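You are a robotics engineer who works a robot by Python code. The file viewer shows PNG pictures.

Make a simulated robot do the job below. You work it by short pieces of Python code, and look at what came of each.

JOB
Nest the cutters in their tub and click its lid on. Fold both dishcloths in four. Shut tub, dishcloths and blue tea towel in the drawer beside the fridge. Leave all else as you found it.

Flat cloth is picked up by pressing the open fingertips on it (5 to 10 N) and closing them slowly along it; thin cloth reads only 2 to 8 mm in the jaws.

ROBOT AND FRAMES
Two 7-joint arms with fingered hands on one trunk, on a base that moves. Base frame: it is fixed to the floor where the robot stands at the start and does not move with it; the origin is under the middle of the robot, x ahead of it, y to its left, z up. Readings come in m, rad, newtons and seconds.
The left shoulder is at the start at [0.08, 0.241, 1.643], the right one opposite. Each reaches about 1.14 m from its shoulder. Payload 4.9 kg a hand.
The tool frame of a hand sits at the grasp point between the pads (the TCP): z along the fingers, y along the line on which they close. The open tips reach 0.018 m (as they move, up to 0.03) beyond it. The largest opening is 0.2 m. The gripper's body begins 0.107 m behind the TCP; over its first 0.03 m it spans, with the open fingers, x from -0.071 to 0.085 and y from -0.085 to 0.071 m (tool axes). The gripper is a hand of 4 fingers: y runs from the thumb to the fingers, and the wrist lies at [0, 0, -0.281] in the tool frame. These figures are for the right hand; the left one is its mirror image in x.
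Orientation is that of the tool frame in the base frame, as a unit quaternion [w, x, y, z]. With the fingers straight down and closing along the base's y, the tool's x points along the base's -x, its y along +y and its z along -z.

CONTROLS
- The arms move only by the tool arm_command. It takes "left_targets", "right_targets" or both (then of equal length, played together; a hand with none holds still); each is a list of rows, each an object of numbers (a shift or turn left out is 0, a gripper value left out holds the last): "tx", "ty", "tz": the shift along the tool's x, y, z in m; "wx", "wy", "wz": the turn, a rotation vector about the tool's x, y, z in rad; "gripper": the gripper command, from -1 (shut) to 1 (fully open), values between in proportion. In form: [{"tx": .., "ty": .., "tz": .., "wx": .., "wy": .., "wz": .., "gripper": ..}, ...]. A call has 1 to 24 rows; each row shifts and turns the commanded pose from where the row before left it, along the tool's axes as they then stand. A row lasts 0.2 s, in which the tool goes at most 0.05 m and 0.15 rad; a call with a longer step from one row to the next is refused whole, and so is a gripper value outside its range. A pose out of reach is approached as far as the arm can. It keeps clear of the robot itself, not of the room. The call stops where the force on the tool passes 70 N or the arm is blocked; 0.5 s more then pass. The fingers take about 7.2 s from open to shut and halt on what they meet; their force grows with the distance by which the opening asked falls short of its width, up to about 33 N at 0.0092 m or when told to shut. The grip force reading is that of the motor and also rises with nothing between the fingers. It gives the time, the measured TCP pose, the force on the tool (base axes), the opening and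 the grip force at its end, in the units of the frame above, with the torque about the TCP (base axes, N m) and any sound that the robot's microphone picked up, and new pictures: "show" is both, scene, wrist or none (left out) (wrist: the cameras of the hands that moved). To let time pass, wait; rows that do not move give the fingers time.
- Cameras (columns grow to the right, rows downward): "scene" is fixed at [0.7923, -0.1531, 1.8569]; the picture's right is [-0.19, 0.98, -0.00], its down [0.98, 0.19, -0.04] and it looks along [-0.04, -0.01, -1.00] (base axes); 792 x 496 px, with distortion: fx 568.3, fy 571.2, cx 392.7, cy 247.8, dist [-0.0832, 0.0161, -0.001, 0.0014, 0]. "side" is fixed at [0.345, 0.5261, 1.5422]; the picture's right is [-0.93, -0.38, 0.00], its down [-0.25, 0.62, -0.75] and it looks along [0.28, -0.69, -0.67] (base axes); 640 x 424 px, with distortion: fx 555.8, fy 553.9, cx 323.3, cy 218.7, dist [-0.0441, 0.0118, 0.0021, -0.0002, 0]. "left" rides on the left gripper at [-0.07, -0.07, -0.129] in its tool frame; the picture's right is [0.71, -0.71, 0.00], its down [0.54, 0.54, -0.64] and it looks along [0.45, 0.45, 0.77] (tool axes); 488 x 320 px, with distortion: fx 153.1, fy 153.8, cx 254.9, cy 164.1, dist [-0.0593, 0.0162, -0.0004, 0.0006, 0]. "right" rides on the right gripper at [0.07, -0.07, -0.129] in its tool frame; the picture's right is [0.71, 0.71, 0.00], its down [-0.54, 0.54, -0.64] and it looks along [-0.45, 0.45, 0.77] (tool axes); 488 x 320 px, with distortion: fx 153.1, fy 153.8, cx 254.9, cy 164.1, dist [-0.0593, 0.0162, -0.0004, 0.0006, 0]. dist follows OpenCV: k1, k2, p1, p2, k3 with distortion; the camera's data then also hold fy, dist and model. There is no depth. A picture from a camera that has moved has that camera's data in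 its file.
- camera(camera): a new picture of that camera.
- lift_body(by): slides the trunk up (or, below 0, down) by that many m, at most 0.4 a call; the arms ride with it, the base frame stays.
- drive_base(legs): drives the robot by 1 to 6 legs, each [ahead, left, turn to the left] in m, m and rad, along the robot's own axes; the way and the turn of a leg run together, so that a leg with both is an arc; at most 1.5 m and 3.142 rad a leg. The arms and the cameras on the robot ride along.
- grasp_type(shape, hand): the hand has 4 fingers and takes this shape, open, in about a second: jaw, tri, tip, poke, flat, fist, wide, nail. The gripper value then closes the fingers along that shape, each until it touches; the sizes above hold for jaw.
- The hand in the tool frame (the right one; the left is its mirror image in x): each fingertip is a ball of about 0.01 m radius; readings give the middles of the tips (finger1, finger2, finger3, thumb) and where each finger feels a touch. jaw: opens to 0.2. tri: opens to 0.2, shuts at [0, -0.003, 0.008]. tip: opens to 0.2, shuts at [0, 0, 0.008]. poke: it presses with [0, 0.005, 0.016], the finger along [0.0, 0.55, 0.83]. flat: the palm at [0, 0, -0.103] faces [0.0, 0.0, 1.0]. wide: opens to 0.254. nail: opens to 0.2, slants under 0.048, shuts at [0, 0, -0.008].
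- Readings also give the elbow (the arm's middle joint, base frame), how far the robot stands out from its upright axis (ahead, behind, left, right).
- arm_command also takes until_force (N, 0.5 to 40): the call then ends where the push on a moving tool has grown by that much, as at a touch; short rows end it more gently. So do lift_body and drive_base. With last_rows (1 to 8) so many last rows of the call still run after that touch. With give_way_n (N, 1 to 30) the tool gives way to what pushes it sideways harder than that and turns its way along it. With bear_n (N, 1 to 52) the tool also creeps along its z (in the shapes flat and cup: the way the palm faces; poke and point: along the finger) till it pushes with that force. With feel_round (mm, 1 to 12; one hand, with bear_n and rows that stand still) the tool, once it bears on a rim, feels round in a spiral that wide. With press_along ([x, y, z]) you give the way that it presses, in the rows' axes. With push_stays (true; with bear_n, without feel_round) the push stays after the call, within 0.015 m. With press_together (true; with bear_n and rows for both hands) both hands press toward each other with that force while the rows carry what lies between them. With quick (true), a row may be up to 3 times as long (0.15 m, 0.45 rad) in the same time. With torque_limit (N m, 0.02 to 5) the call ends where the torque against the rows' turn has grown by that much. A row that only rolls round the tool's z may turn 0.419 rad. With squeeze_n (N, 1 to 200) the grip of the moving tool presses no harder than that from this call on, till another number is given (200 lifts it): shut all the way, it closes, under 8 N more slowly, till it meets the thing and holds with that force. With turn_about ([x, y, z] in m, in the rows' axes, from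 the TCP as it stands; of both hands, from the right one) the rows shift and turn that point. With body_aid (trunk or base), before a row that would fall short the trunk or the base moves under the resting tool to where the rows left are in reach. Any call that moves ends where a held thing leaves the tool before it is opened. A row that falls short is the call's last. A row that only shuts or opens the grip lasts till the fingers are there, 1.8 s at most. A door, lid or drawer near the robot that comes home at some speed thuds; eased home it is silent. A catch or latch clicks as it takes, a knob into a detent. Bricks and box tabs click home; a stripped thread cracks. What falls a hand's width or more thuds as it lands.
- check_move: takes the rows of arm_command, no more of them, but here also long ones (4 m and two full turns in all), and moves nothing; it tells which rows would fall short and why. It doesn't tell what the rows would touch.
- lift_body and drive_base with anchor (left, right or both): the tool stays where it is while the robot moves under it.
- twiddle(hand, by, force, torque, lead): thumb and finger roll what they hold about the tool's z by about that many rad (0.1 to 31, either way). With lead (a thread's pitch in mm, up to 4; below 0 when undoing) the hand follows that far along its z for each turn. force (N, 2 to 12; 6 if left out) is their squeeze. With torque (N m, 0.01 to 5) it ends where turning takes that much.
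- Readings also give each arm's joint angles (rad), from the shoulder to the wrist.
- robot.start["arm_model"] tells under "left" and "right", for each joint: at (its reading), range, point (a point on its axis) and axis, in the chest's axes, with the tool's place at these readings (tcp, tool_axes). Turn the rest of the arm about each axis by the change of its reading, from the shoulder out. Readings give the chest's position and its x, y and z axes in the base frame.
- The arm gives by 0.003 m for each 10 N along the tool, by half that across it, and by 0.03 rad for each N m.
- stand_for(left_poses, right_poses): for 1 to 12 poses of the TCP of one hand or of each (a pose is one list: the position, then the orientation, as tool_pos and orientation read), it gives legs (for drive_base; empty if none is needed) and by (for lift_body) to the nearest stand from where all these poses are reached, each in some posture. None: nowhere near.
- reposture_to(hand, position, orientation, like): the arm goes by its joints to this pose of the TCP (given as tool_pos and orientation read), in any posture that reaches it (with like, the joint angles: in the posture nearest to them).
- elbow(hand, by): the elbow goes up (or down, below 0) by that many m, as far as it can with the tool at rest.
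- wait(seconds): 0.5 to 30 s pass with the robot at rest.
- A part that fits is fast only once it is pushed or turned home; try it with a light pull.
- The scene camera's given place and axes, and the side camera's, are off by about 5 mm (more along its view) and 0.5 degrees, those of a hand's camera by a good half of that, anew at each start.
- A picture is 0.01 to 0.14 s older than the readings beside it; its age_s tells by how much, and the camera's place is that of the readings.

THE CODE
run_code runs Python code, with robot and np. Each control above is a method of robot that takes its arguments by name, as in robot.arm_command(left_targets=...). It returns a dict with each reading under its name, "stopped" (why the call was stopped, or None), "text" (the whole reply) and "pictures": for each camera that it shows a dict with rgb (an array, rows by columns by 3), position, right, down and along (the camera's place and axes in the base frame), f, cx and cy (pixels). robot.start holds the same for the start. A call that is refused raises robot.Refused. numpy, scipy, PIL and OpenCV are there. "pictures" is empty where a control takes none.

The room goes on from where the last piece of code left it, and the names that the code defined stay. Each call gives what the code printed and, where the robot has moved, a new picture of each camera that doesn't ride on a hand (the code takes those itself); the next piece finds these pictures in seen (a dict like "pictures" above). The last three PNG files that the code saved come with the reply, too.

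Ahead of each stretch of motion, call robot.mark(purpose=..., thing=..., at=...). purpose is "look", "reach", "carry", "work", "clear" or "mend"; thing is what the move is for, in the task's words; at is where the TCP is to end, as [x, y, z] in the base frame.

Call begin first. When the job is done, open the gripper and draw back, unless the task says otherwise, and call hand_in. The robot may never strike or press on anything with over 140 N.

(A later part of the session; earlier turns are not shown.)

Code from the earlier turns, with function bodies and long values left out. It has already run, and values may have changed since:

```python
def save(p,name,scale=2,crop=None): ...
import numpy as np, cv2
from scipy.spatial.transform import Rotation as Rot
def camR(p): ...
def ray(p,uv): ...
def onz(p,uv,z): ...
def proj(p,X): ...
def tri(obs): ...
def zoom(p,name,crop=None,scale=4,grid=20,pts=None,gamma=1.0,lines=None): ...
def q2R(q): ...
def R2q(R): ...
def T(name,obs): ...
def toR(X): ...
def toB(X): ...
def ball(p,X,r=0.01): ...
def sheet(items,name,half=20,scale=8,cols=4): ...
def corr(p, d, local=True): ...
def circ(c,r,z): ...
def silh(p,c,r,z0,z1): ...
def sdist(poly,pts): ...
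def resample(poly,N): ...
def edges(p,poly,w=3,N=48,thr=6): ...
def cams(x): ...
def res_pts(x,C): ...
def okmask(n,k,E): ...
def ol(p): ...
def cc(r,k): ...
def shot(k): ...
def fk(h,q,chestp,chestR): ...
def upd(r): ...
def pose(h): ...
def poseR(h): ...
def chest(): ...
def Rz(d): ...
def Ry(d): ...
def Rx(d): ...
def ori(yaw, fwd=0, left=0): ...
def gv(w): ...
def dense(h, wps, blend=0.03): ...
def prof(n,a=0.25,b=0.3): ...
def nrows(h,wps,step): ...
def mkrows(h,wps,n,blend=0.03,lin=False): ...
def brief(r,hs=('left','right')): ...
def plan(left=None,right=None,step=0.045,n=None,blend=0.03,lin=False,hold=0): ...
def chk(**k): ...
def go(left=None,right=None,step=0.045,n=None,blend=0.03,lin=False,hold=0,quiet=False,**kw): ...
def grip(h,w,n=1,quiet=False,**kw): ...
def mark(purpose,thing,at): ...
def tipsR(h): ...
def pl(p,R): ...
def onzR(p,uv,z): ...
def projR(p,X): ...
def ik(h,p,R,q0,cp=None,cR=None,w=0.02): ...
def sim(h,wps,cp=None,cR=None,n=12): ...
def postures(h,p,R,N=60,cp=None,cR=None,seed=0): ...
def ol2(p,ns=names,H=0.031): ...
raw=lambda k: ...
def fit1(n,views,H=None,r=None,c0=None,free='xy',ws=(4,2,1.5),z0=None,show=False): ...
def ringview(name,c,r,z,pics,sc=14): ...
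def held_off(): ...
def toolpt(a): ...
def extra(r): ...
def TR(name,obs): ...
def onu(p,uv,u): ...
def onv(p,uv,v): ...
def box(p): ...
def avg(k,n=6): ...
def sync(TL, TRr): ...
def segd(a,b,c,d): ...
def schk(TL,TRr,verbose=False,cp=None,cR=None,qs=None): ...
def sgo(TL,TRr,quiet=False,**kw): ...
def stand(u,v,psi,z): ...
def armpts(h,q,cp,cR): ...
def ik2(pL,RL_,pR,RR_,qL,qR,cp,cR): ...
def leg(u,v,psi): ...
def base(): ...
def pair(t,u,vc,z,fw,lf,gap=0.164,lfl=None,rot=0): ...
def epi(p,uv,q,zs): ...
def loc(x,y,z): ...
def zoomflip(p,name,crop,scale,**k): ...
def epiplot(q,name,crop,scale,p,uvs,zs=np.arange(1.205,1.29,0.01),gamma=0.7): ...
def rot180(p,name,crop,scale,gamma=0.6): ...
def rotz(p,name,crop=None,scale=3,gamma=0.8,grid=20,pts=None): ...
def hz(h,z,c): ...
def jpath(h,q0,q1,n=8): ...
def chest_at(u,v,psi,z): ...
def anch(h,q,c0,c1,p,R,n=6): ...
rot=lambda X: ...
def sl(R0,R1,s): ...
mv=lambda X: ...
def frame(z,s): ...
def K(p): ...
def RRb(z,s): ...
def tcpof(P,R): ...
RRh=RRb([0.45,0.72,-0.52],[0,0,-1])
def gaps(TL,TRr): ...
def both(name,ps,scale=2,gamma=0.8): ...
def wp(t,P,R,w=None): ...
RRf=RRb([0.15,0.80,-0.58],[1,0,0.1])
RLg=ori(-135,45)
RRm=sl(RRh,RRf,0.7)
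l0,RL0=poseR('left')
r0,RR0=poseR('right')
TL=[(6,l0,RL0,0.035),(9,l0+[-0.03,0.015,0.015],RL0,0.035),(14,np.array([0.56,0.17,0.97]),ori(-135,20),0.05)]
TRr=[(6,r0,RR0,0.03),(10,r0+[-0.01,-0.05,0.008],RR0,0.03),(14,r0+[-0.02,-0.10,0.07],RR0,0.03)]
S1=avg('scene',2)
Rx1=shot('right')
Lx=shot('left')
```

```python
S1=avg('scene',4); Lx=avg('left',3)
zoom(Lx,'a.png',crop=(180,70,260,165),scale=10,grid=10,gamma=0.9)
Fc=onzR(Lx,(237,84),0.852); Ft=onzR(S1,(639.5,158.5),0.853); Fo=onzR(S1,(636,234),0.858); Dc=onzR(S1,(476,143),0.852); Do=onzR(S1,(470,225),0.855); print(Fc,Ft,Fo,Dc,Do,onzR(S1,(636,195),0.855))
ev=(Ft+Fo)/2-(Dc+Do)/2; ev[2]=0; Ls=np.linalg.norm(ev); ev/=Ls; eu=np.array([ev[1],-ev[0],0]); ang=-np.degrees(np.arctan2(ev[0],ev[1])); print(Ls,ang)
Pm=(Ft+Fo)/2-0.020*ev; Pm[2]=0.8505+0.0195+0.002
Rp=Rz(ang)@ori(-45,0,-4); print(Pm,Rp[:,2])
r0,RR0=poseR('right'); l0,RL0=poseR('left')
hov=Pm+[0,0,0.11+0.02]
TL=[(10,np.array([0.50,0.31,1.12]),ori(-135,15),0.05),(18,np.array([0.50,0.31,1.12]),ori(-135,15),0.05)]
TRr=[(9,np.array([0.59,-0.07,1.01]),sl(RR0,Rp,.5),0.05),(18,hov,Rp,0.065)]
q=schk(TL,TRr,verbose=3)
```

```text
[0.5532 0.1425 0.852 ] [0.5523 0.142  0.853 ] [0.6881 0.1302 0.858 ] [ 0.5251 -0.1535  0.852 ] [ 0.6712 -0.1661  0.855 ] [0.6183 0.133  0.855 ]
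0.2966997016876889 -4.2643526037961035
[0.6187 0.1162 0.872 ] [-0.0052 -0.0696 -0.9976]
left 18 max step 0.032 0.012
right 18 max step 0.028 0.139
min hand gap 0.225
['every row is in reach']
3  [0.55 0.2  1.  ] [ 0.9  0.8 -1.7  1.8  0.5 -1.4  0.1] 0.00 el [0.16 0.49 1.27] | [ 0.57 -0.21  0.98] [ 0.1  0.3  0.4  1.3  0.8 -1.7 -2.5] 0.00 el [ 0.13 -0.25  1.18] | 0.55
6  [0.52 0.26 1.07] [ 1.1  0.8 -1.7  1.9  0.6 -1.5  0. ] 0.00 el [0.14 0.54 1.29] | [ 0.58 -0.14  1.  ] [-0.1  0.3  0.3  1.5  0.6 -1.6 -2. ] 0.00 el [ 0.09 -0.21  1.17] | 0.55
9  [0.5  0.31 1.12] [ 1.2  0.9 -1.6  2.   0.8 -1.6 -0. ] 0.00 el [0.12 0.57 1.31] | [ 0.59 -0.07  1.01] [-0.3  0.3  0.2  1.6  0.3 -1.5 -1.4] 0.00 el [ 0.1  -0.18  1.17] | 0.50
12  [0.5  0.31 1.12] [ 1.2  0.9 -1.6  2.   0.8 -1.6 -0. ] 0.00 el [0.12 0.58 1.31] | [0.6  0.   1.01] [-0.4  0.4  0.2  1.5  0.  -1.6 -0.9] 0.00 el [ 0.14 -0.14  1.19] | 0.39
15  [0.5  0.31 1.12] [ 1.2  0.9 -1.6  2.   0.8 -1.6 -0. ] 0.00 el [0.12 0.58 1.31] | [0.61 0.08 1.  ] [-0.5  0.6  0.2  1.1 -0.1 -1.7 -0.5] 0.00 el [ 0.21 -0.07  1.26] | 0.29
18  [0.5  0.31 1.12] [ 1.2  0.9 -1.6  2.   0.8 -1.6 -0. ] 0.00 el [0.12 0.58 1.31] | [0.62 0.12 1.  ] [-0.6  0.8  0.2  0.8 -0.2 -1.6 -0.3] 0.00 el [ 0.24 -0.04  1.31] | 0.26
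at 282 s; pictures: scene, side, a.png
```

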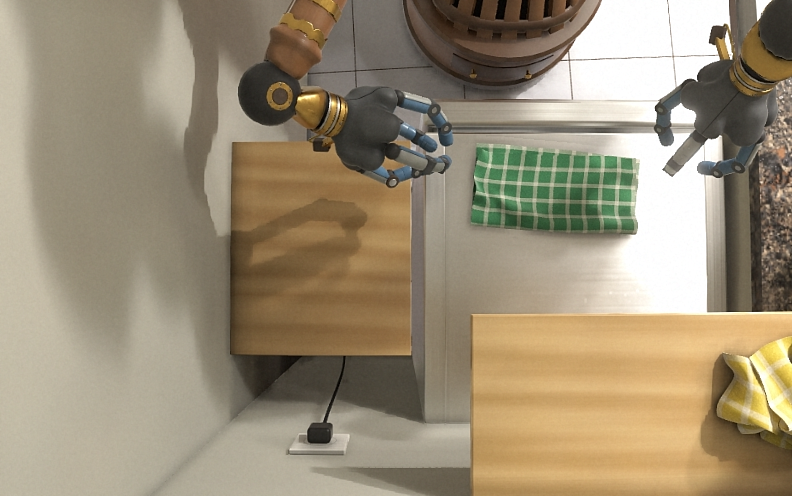

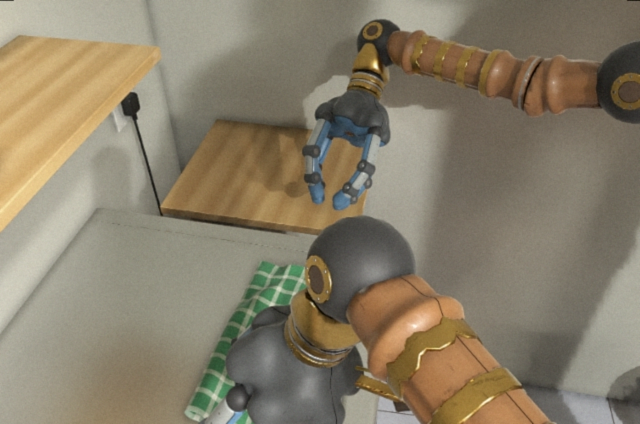

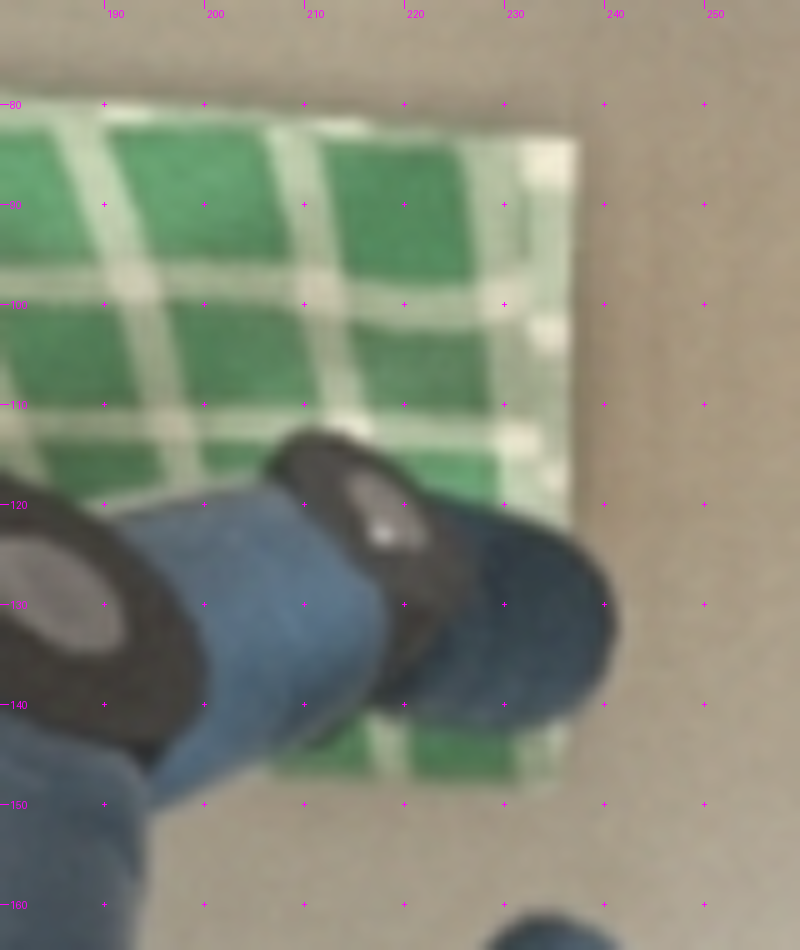

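```python
mark('reach','green dishcloth',list(Pm))
r=sgo(TL,TRr)
r=upd(robot.lift_body(by=-0.11)); brief(r); print(base())
S1=shot('scene'); Rx1=shot('right'); Lx=shot('left')
tp=tipsR('right'); print(tp)
dn=[[t[0],t[1],0.852] for t in tp]
zoom(Rx1,'a.png',crop=(130,60,390,240),scale=5,grid=20,gamma=0.8,pts=[projR(Rx1,x) for x in dn])
zoom(Lx,'b.png',crop=(0,60,260,240),scale=5,grid=20,gamma=0.8,pts=[projR(Lx,x) for x in dn])
```

```text
t=286.2 stopped: None {}
  left pos [0.5    0.3103 1.1197] F [ 1.6 -1.4 -0.4] w 0.0505 gf 0.0 elb [0.112 0.573 1.311] {}
  right pos [0.6194 0.1168 1.0025] F [-2.4 -0.2 -0.1] w 0.0652 gf 0.1 elb [ 0.237 -0.039  1.303] {}
t=288.1 stopped: None {}
  left pos [0.4989 0.3094 1.0108] F [ 1.8 -1.4  0.1] w 0.0505 gf 0.0 elb [0.114 0.576 1.204] {}
  right pos [0.6197 0.1173 0.8929] F [-1.  -1.2  1. ] w 0.0652 gf 0.0 elb [ 0.238 -0.038  1.194] {}
(array([-0.1397,  0.0221]), np.float64(-0.2291831180523295), 1.4799)
[[0.5925 0.1483 0.8824]
 [0.6515 0.1448 0.8828]
 [0.6475 0.0845 0.8871]
 [0.5882 0.0895 0.8868]]
at 288 s; pictures: scene, side, a.png, b.png
```

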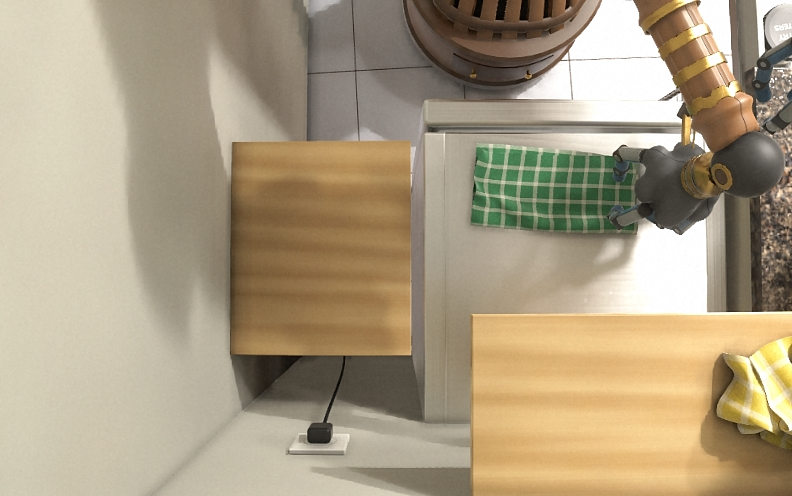

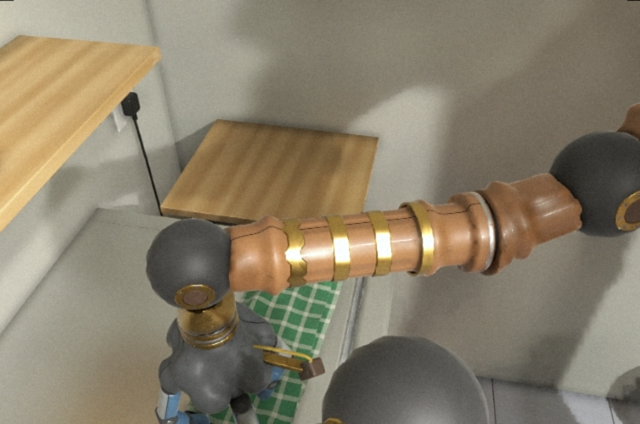

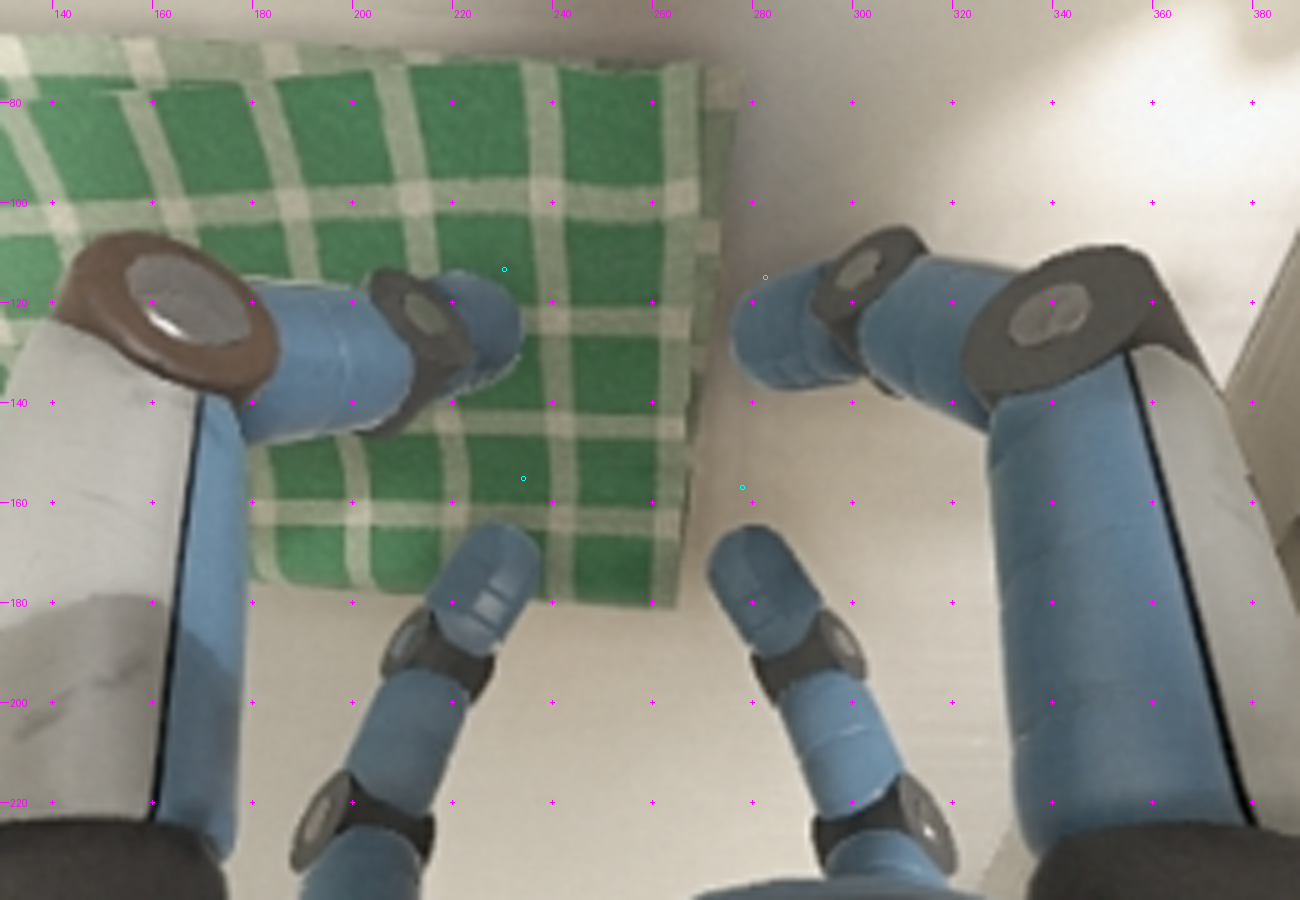

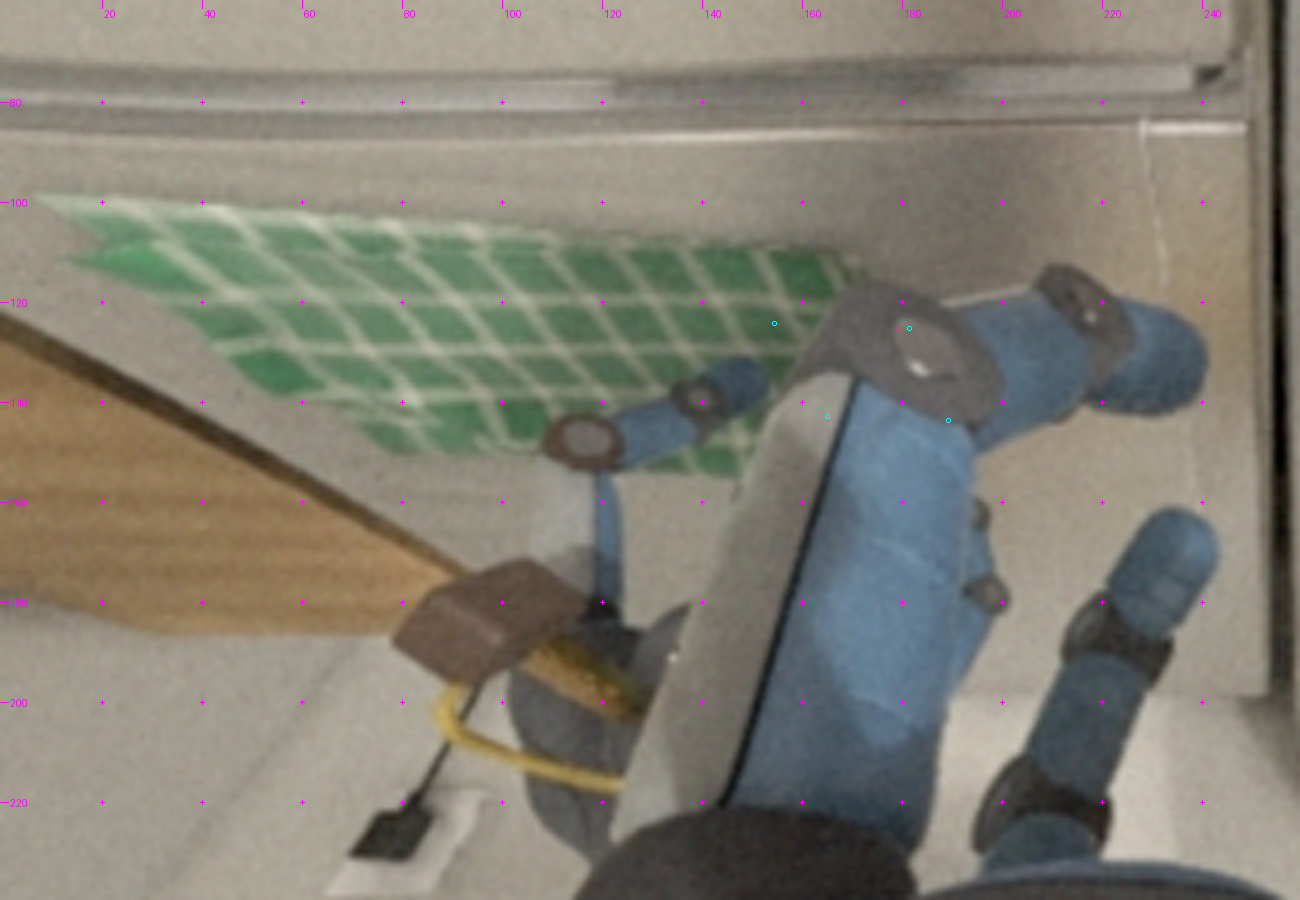

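```python
Pm2=Pm-0.002*ev
r=go(right=[(Pm2,Rp,0.065)],n=3)
r=upd(robot.arm_command(right_targets=[dict(gripper=gv(0.065))]*4,bear_n=7)); brief(r,['right']); print(tipsR('right')); extra(r)
Rx1=shot('right')
zoom(Rx1,'a.png',crop=(160,70,360,220),scale=6,grid=20,gamma=0.8)
```

```text
t=289.2 stopped: None {}
  right pos [0.6184 0.1136 0.8713] F [-0.3 -0.6 -0.8] w 0.0652 gf 0.0 elb [ 0.241 -0.04   1.196] {}
t=290.5 stopped: None {}
  right pos [0.6188 0.1145 0.8697] F [-2.  -0.5  8.1] w 0.0654 gf 0.0 elb [ 0.242 -0.041  1.196] {'right_touch': [[0.0397, 0.0052, 0.0186], [0.0043, 0.0388, 0.0189], None, None]}
[[0.5908 0.1444 0.8603]
 [0.6496 0.141  0.8603]
 [0.6465 0.0818 0.8634]
 [0.5873 0.0867 0.8637]]
['time_s: 290.5', "right joints allow a turn about the tool's z of: [3.491, -2.967]"]
at 290 s; pictures: scene, side, a.png
```

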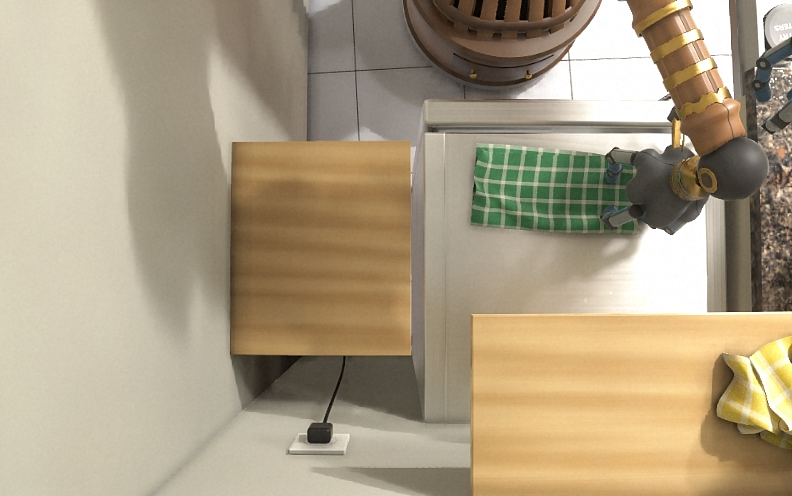

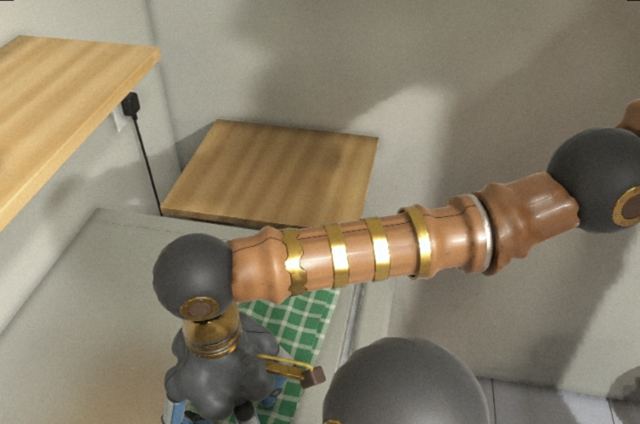

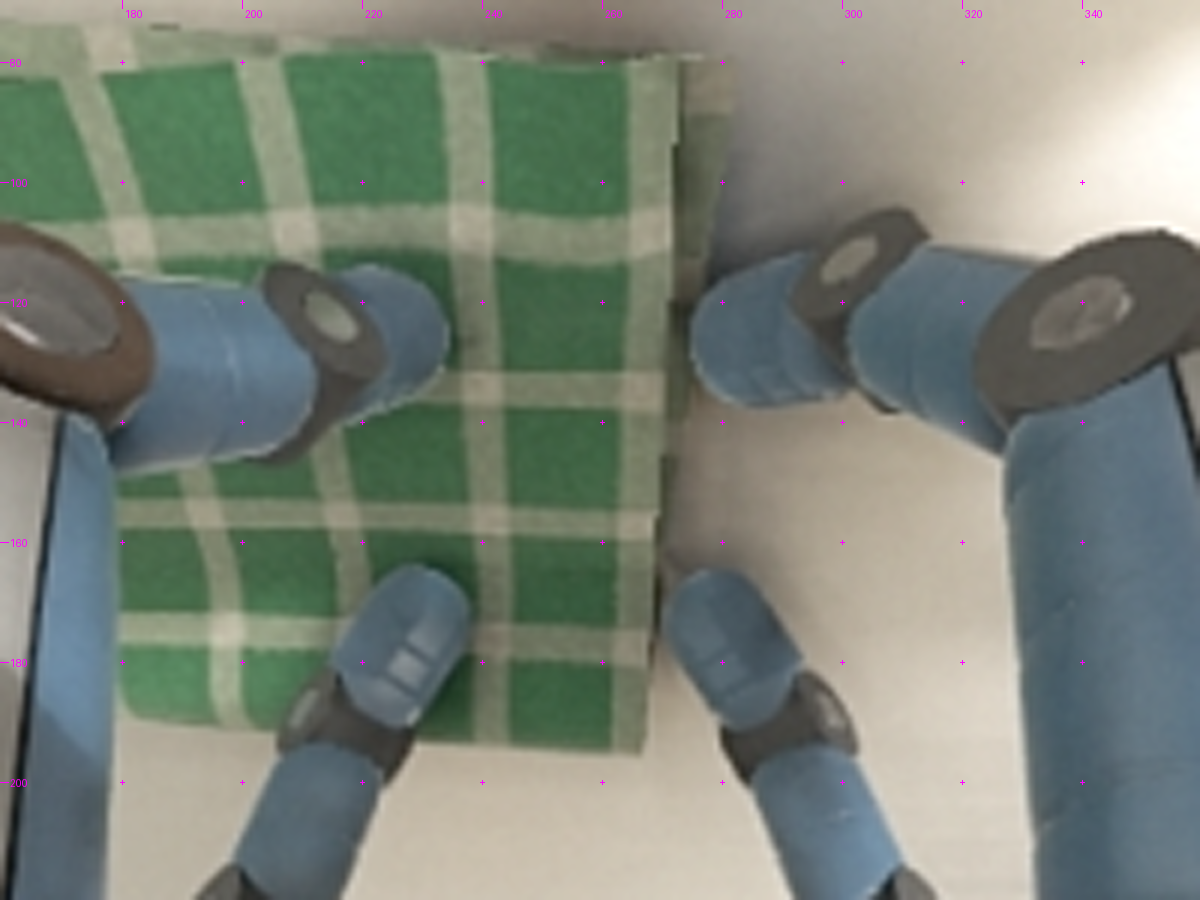

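```python
Rp2=Rz(ang)@ori(-45,0,-2.5); w_=Rot.from_matrix(Rp.T@Rp2).as_rotvec()
rows=[dict(wx=float(w_[0]),wy=float(w_[1]),wz=float(w_[2]),gripper=gv(0.065))]+[dict(gripper=gv(0.065))]*2+[dict(gripper=-1)]*2
mark('work','green dishcloth',list(Pm2))
r=upd(robot.arm_command(right_targets=rows,bear_n=7,squeeze_n=25)); brief(r,['right']); print(tipsR('right')); extra(r)
Rx1=shot('right'); S1=shot('scene'); Lx=shot('left')
zoom(Rx1,'a.png',crop=(160,70,360,220),scale=6,grid=20,gamma=0.8)
zoom(S1,'b.png',crop=(440,110,700,260),scale=5,grid=20,gamma=0.9)
```

```text
t=294.4 stopped: None {}
  right pos [0.6193 0.1136 0.8698] F [-0.8  0.2  4.6] w 0.0047 gf 25.3 elb [ 0.238 -0.044  1.192] {}
[[0.6139 0.1202 0.8609]
 [0.6275 0.1219 0.8604]
 [0.6268 0.1031 0.8618]
 [0.6081 0.1046 0.8627]]
['time_s: 294.4', "right joints allow a turn about the tool's z of: [3.491, -2.793]"]
at 294 s; pictures: scene, side, a.png, b.png
```

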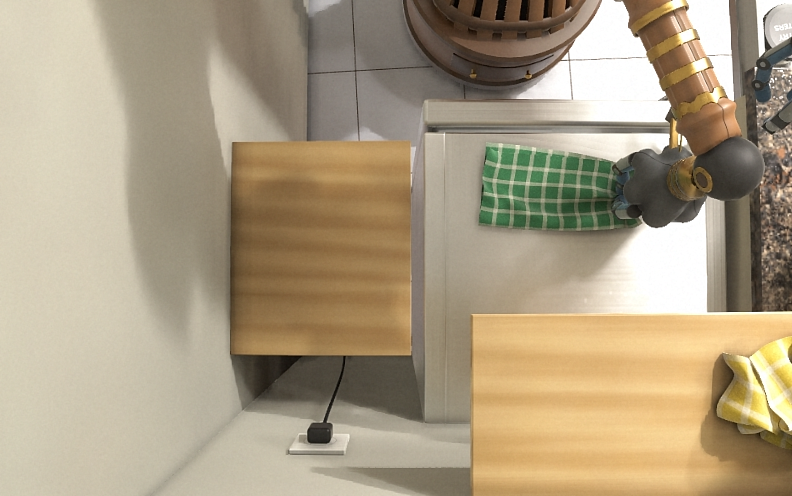

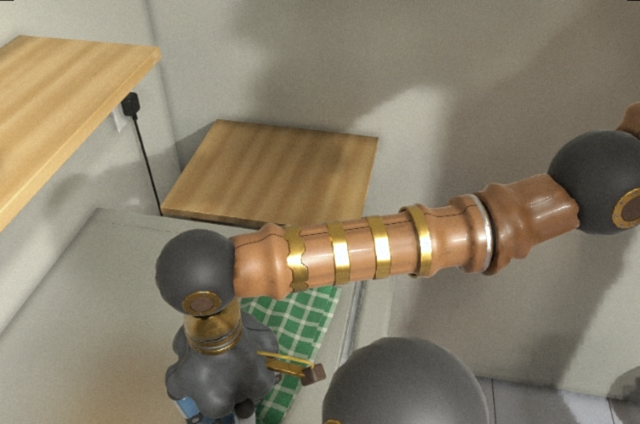

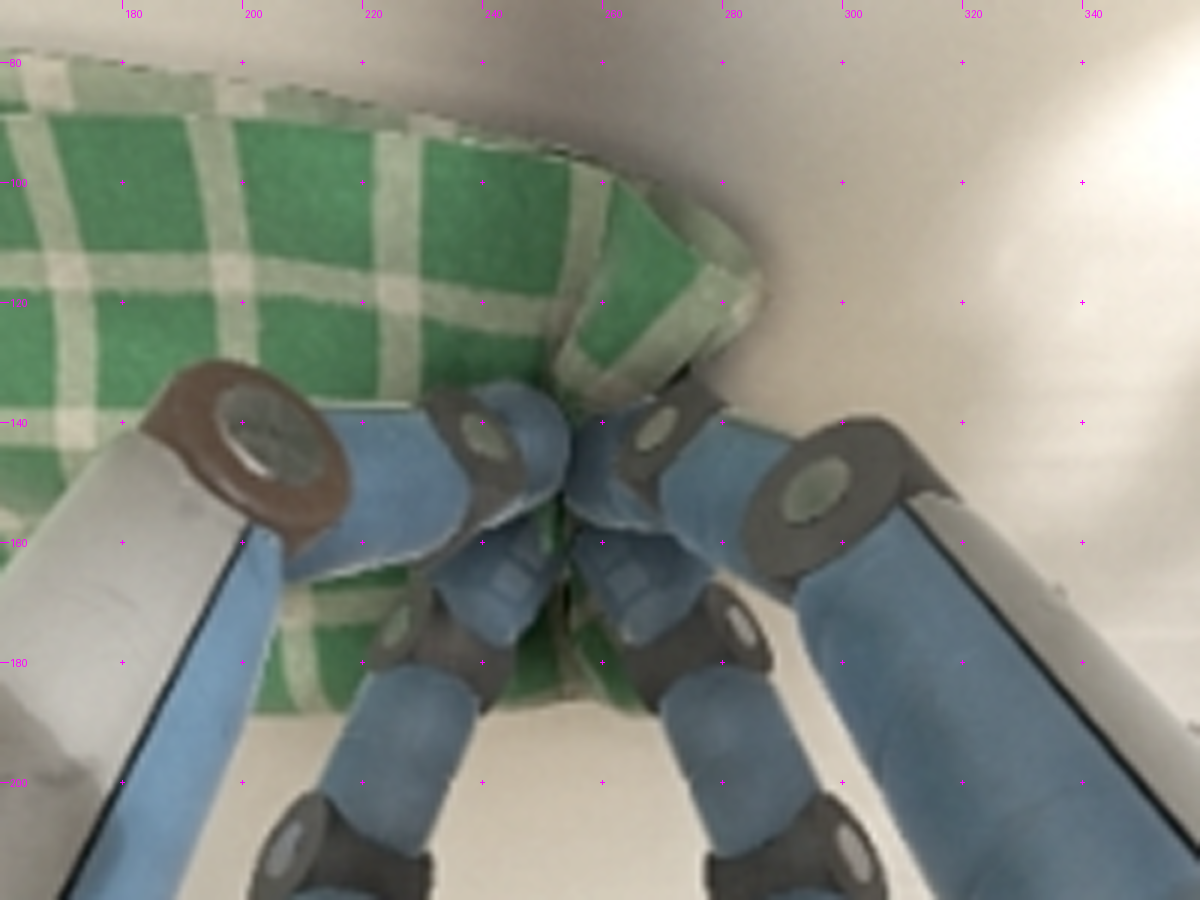

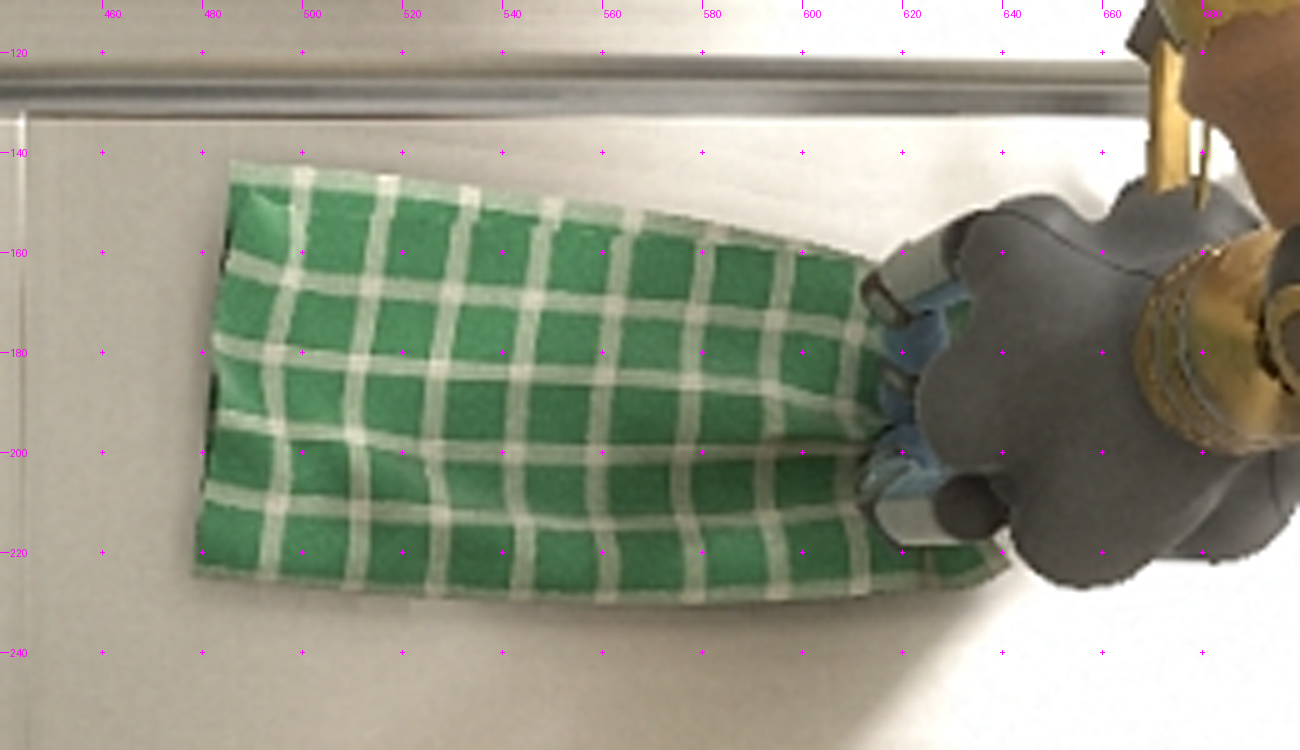

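```python
Dc=onzR(S1,(486,141.5),0.852); Do=onzR(S1,(478.5,225),0.855); print(Dc,Do)
Em=(Dc+Do)/2; r0,RR0=poseR('right'); P0=r0+0.009*RR0[:,2]; ev=P0-Em; ev[2]=0; print(np.linalg.norm(ev)); ev/=np.linalg.norm(ev); ang=-np.degrees(np.arctan2(ev[0],ev[1])); print(ang)
def fp(s,z): return np.array([*(Em+s*ev)[:2],z])
def Rf(a): return Rz(ang)@ori(-45,0,a)
TRr=[wp(4,fp(0.24,0.893),Rf(4)),wp(8,fp(0.195,0.928),Rf(15)),wp(12,fp(0.14,0.94),Rf(27))]
mark('work','green dishcloth',list(fp(0.037,0.88)))
schk(None,TRr); r=sgo(None,TRr)
Rx1=shot('right'); S1=shot('scene'); Lx=shot('left'); D1=shot('side')
rot180(Rx1,'a.png',(100,30,400,220),5,0.8)
zoom(S1,'b.png',crop=(440,110,700,260),scale=5,grid=20,gamma=0.9)
rot180(Lx,'c.png',(0,70,200,220),6,0.8)
```

```text
[ 0.5224 -0.1356  0.852 ] [ 0.6712 -0.151   0.855 ]
0.2574587743423619
-5.010791307774982
right 12 max step 0.019 0.069
['every row is in reach']
t=297.3 stopped: None {}
  right pos [ 0.6074 -0.0088  0.9463] F [-0.  -1.1  0.5] w 0.0047 gf 25.3 elb [ 0.187 -0.13   1.115] {}
at 298 s; pictures: scene, side, a.png, b.png, c.png
```

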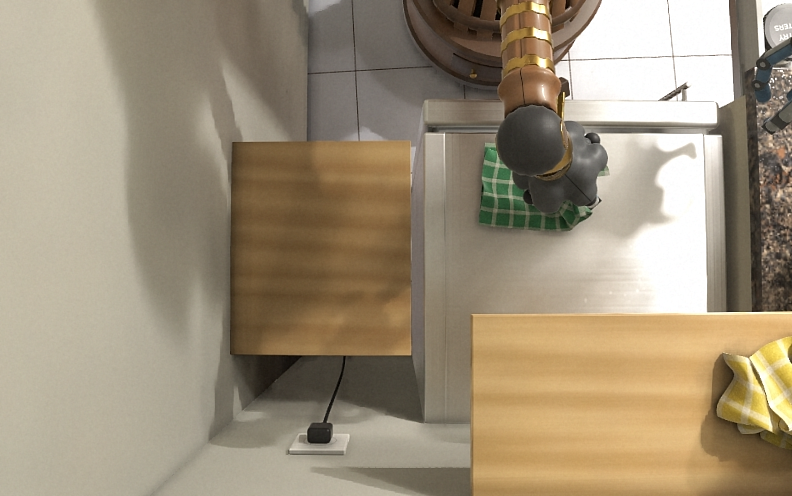

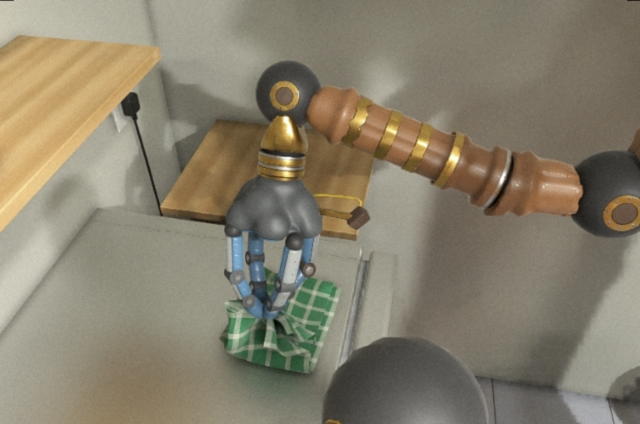

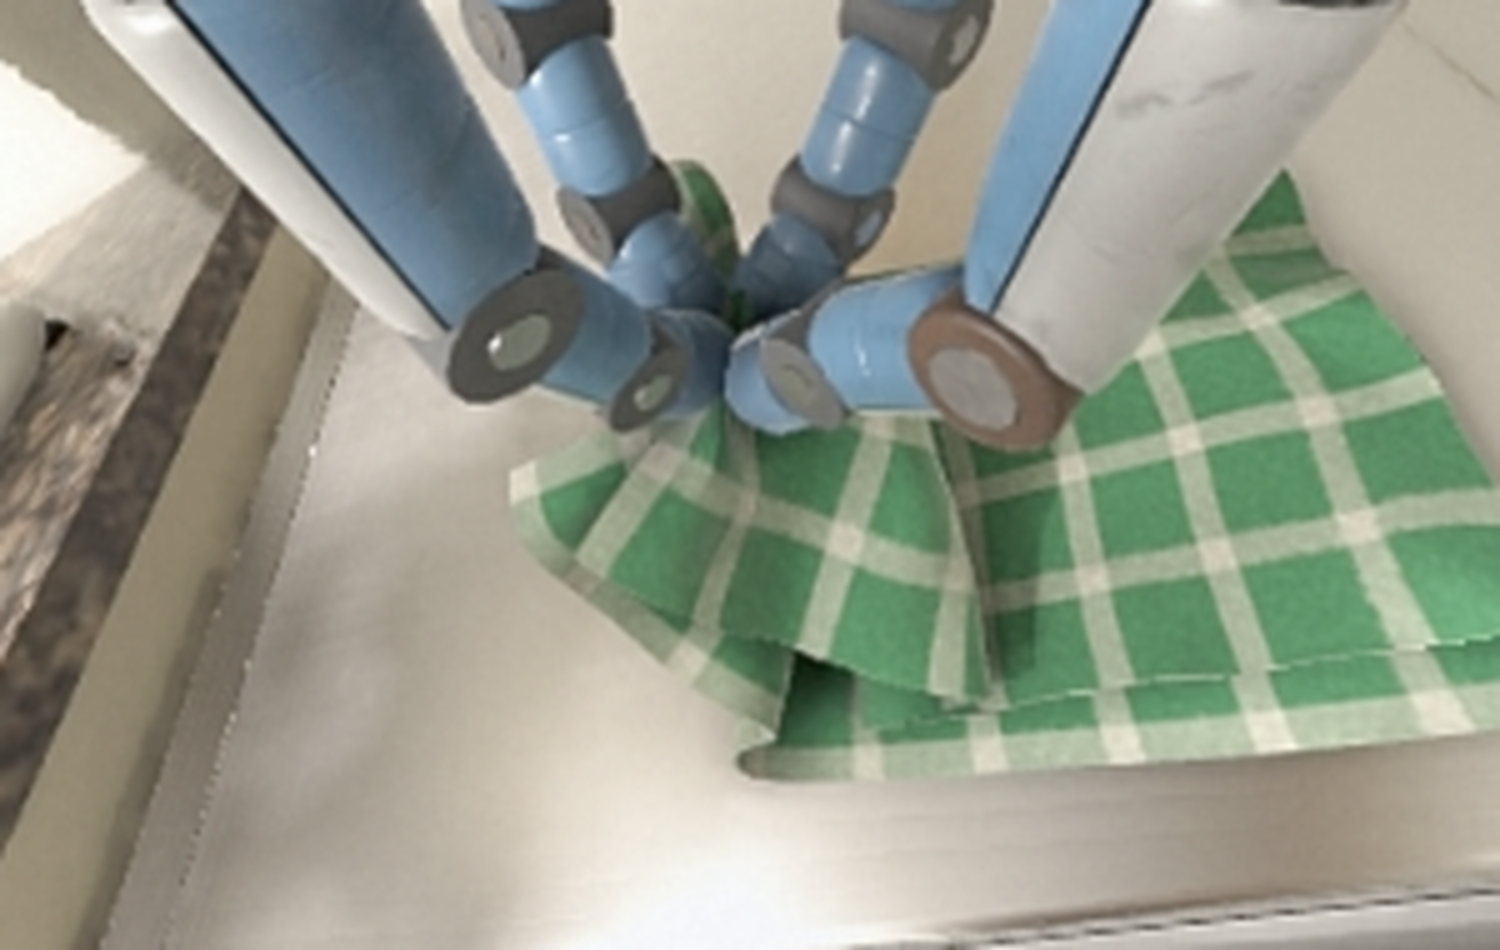

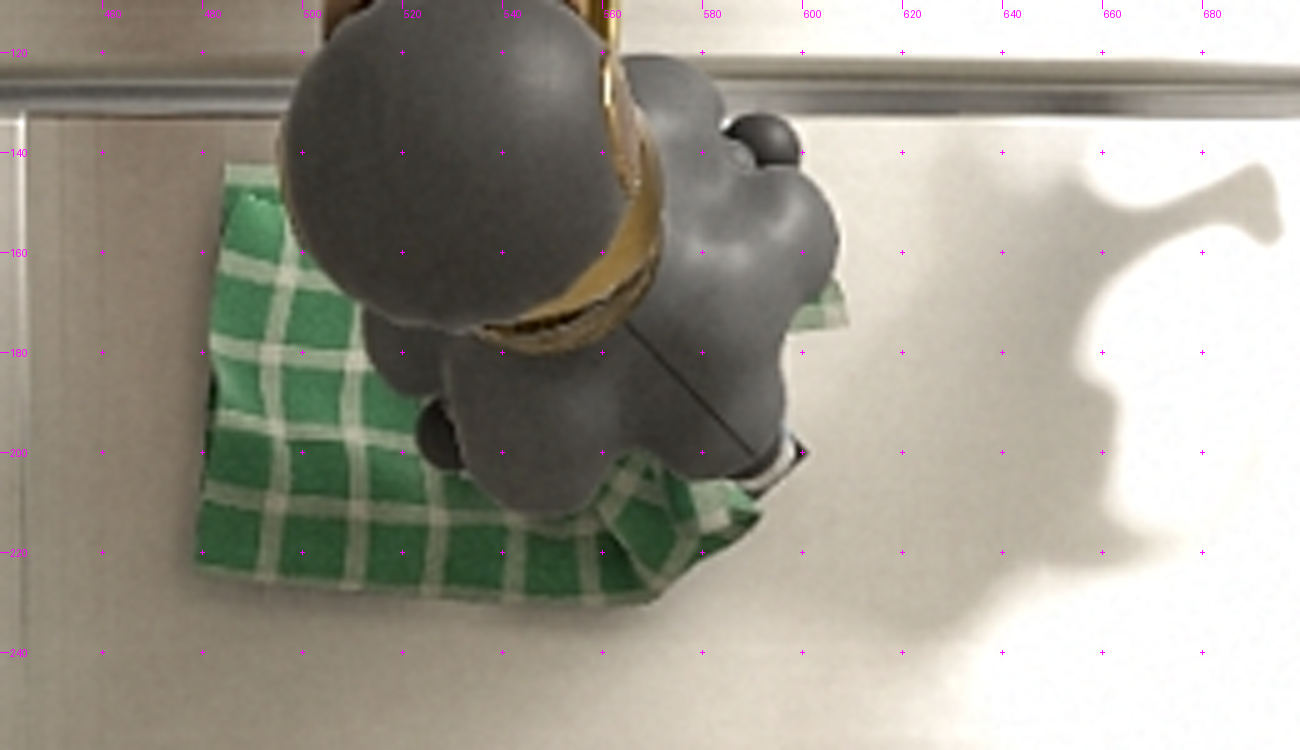

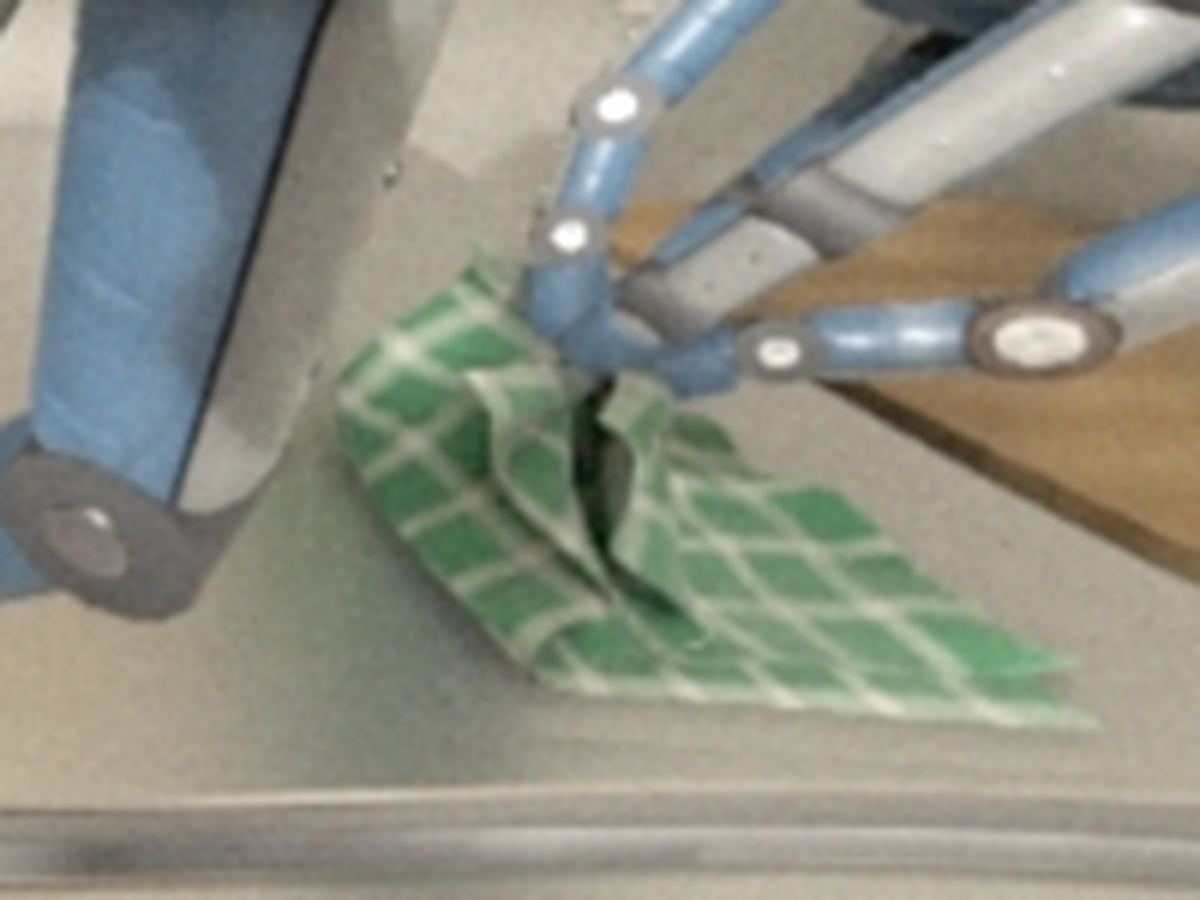

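```python
zoom(D1,'c.png',crop=(205,255,355,390),scale=8,grid=20,gamma=0.8)
TRr=[wp(4,fp(0.095,0.935),Rf(38)),wp(8,fp(0.055,0.912),Rf(47)),wp(12,fp(0.036,0.89),Rf(52))]
schk(None,TRr); r=sgo(None,TRr)
Rx1=shot('right'); S1=shot('scene'); Lx=shot('left'); D1=shot('side')
rot180(Rx1,'a.png',(100,30,400,220),5,0.8)
zoom(D1,'b.png',crop=(205,255,355,390),scale=8,grid=20,gamma=0.8)
```

```text
right 12 max step 0.015 0.062
['every row is in reach']
t=300.6 stopped: None {}
  right pos [ 0.5992 -0.1171  0.8964] F [-0.5  0.5  1. ] w 0.0047 gf 24.2 elb [ 0.188 -0.192  1.105] {}
at 301 s; pictures: scene, side, c.png, a.png, b.png
```

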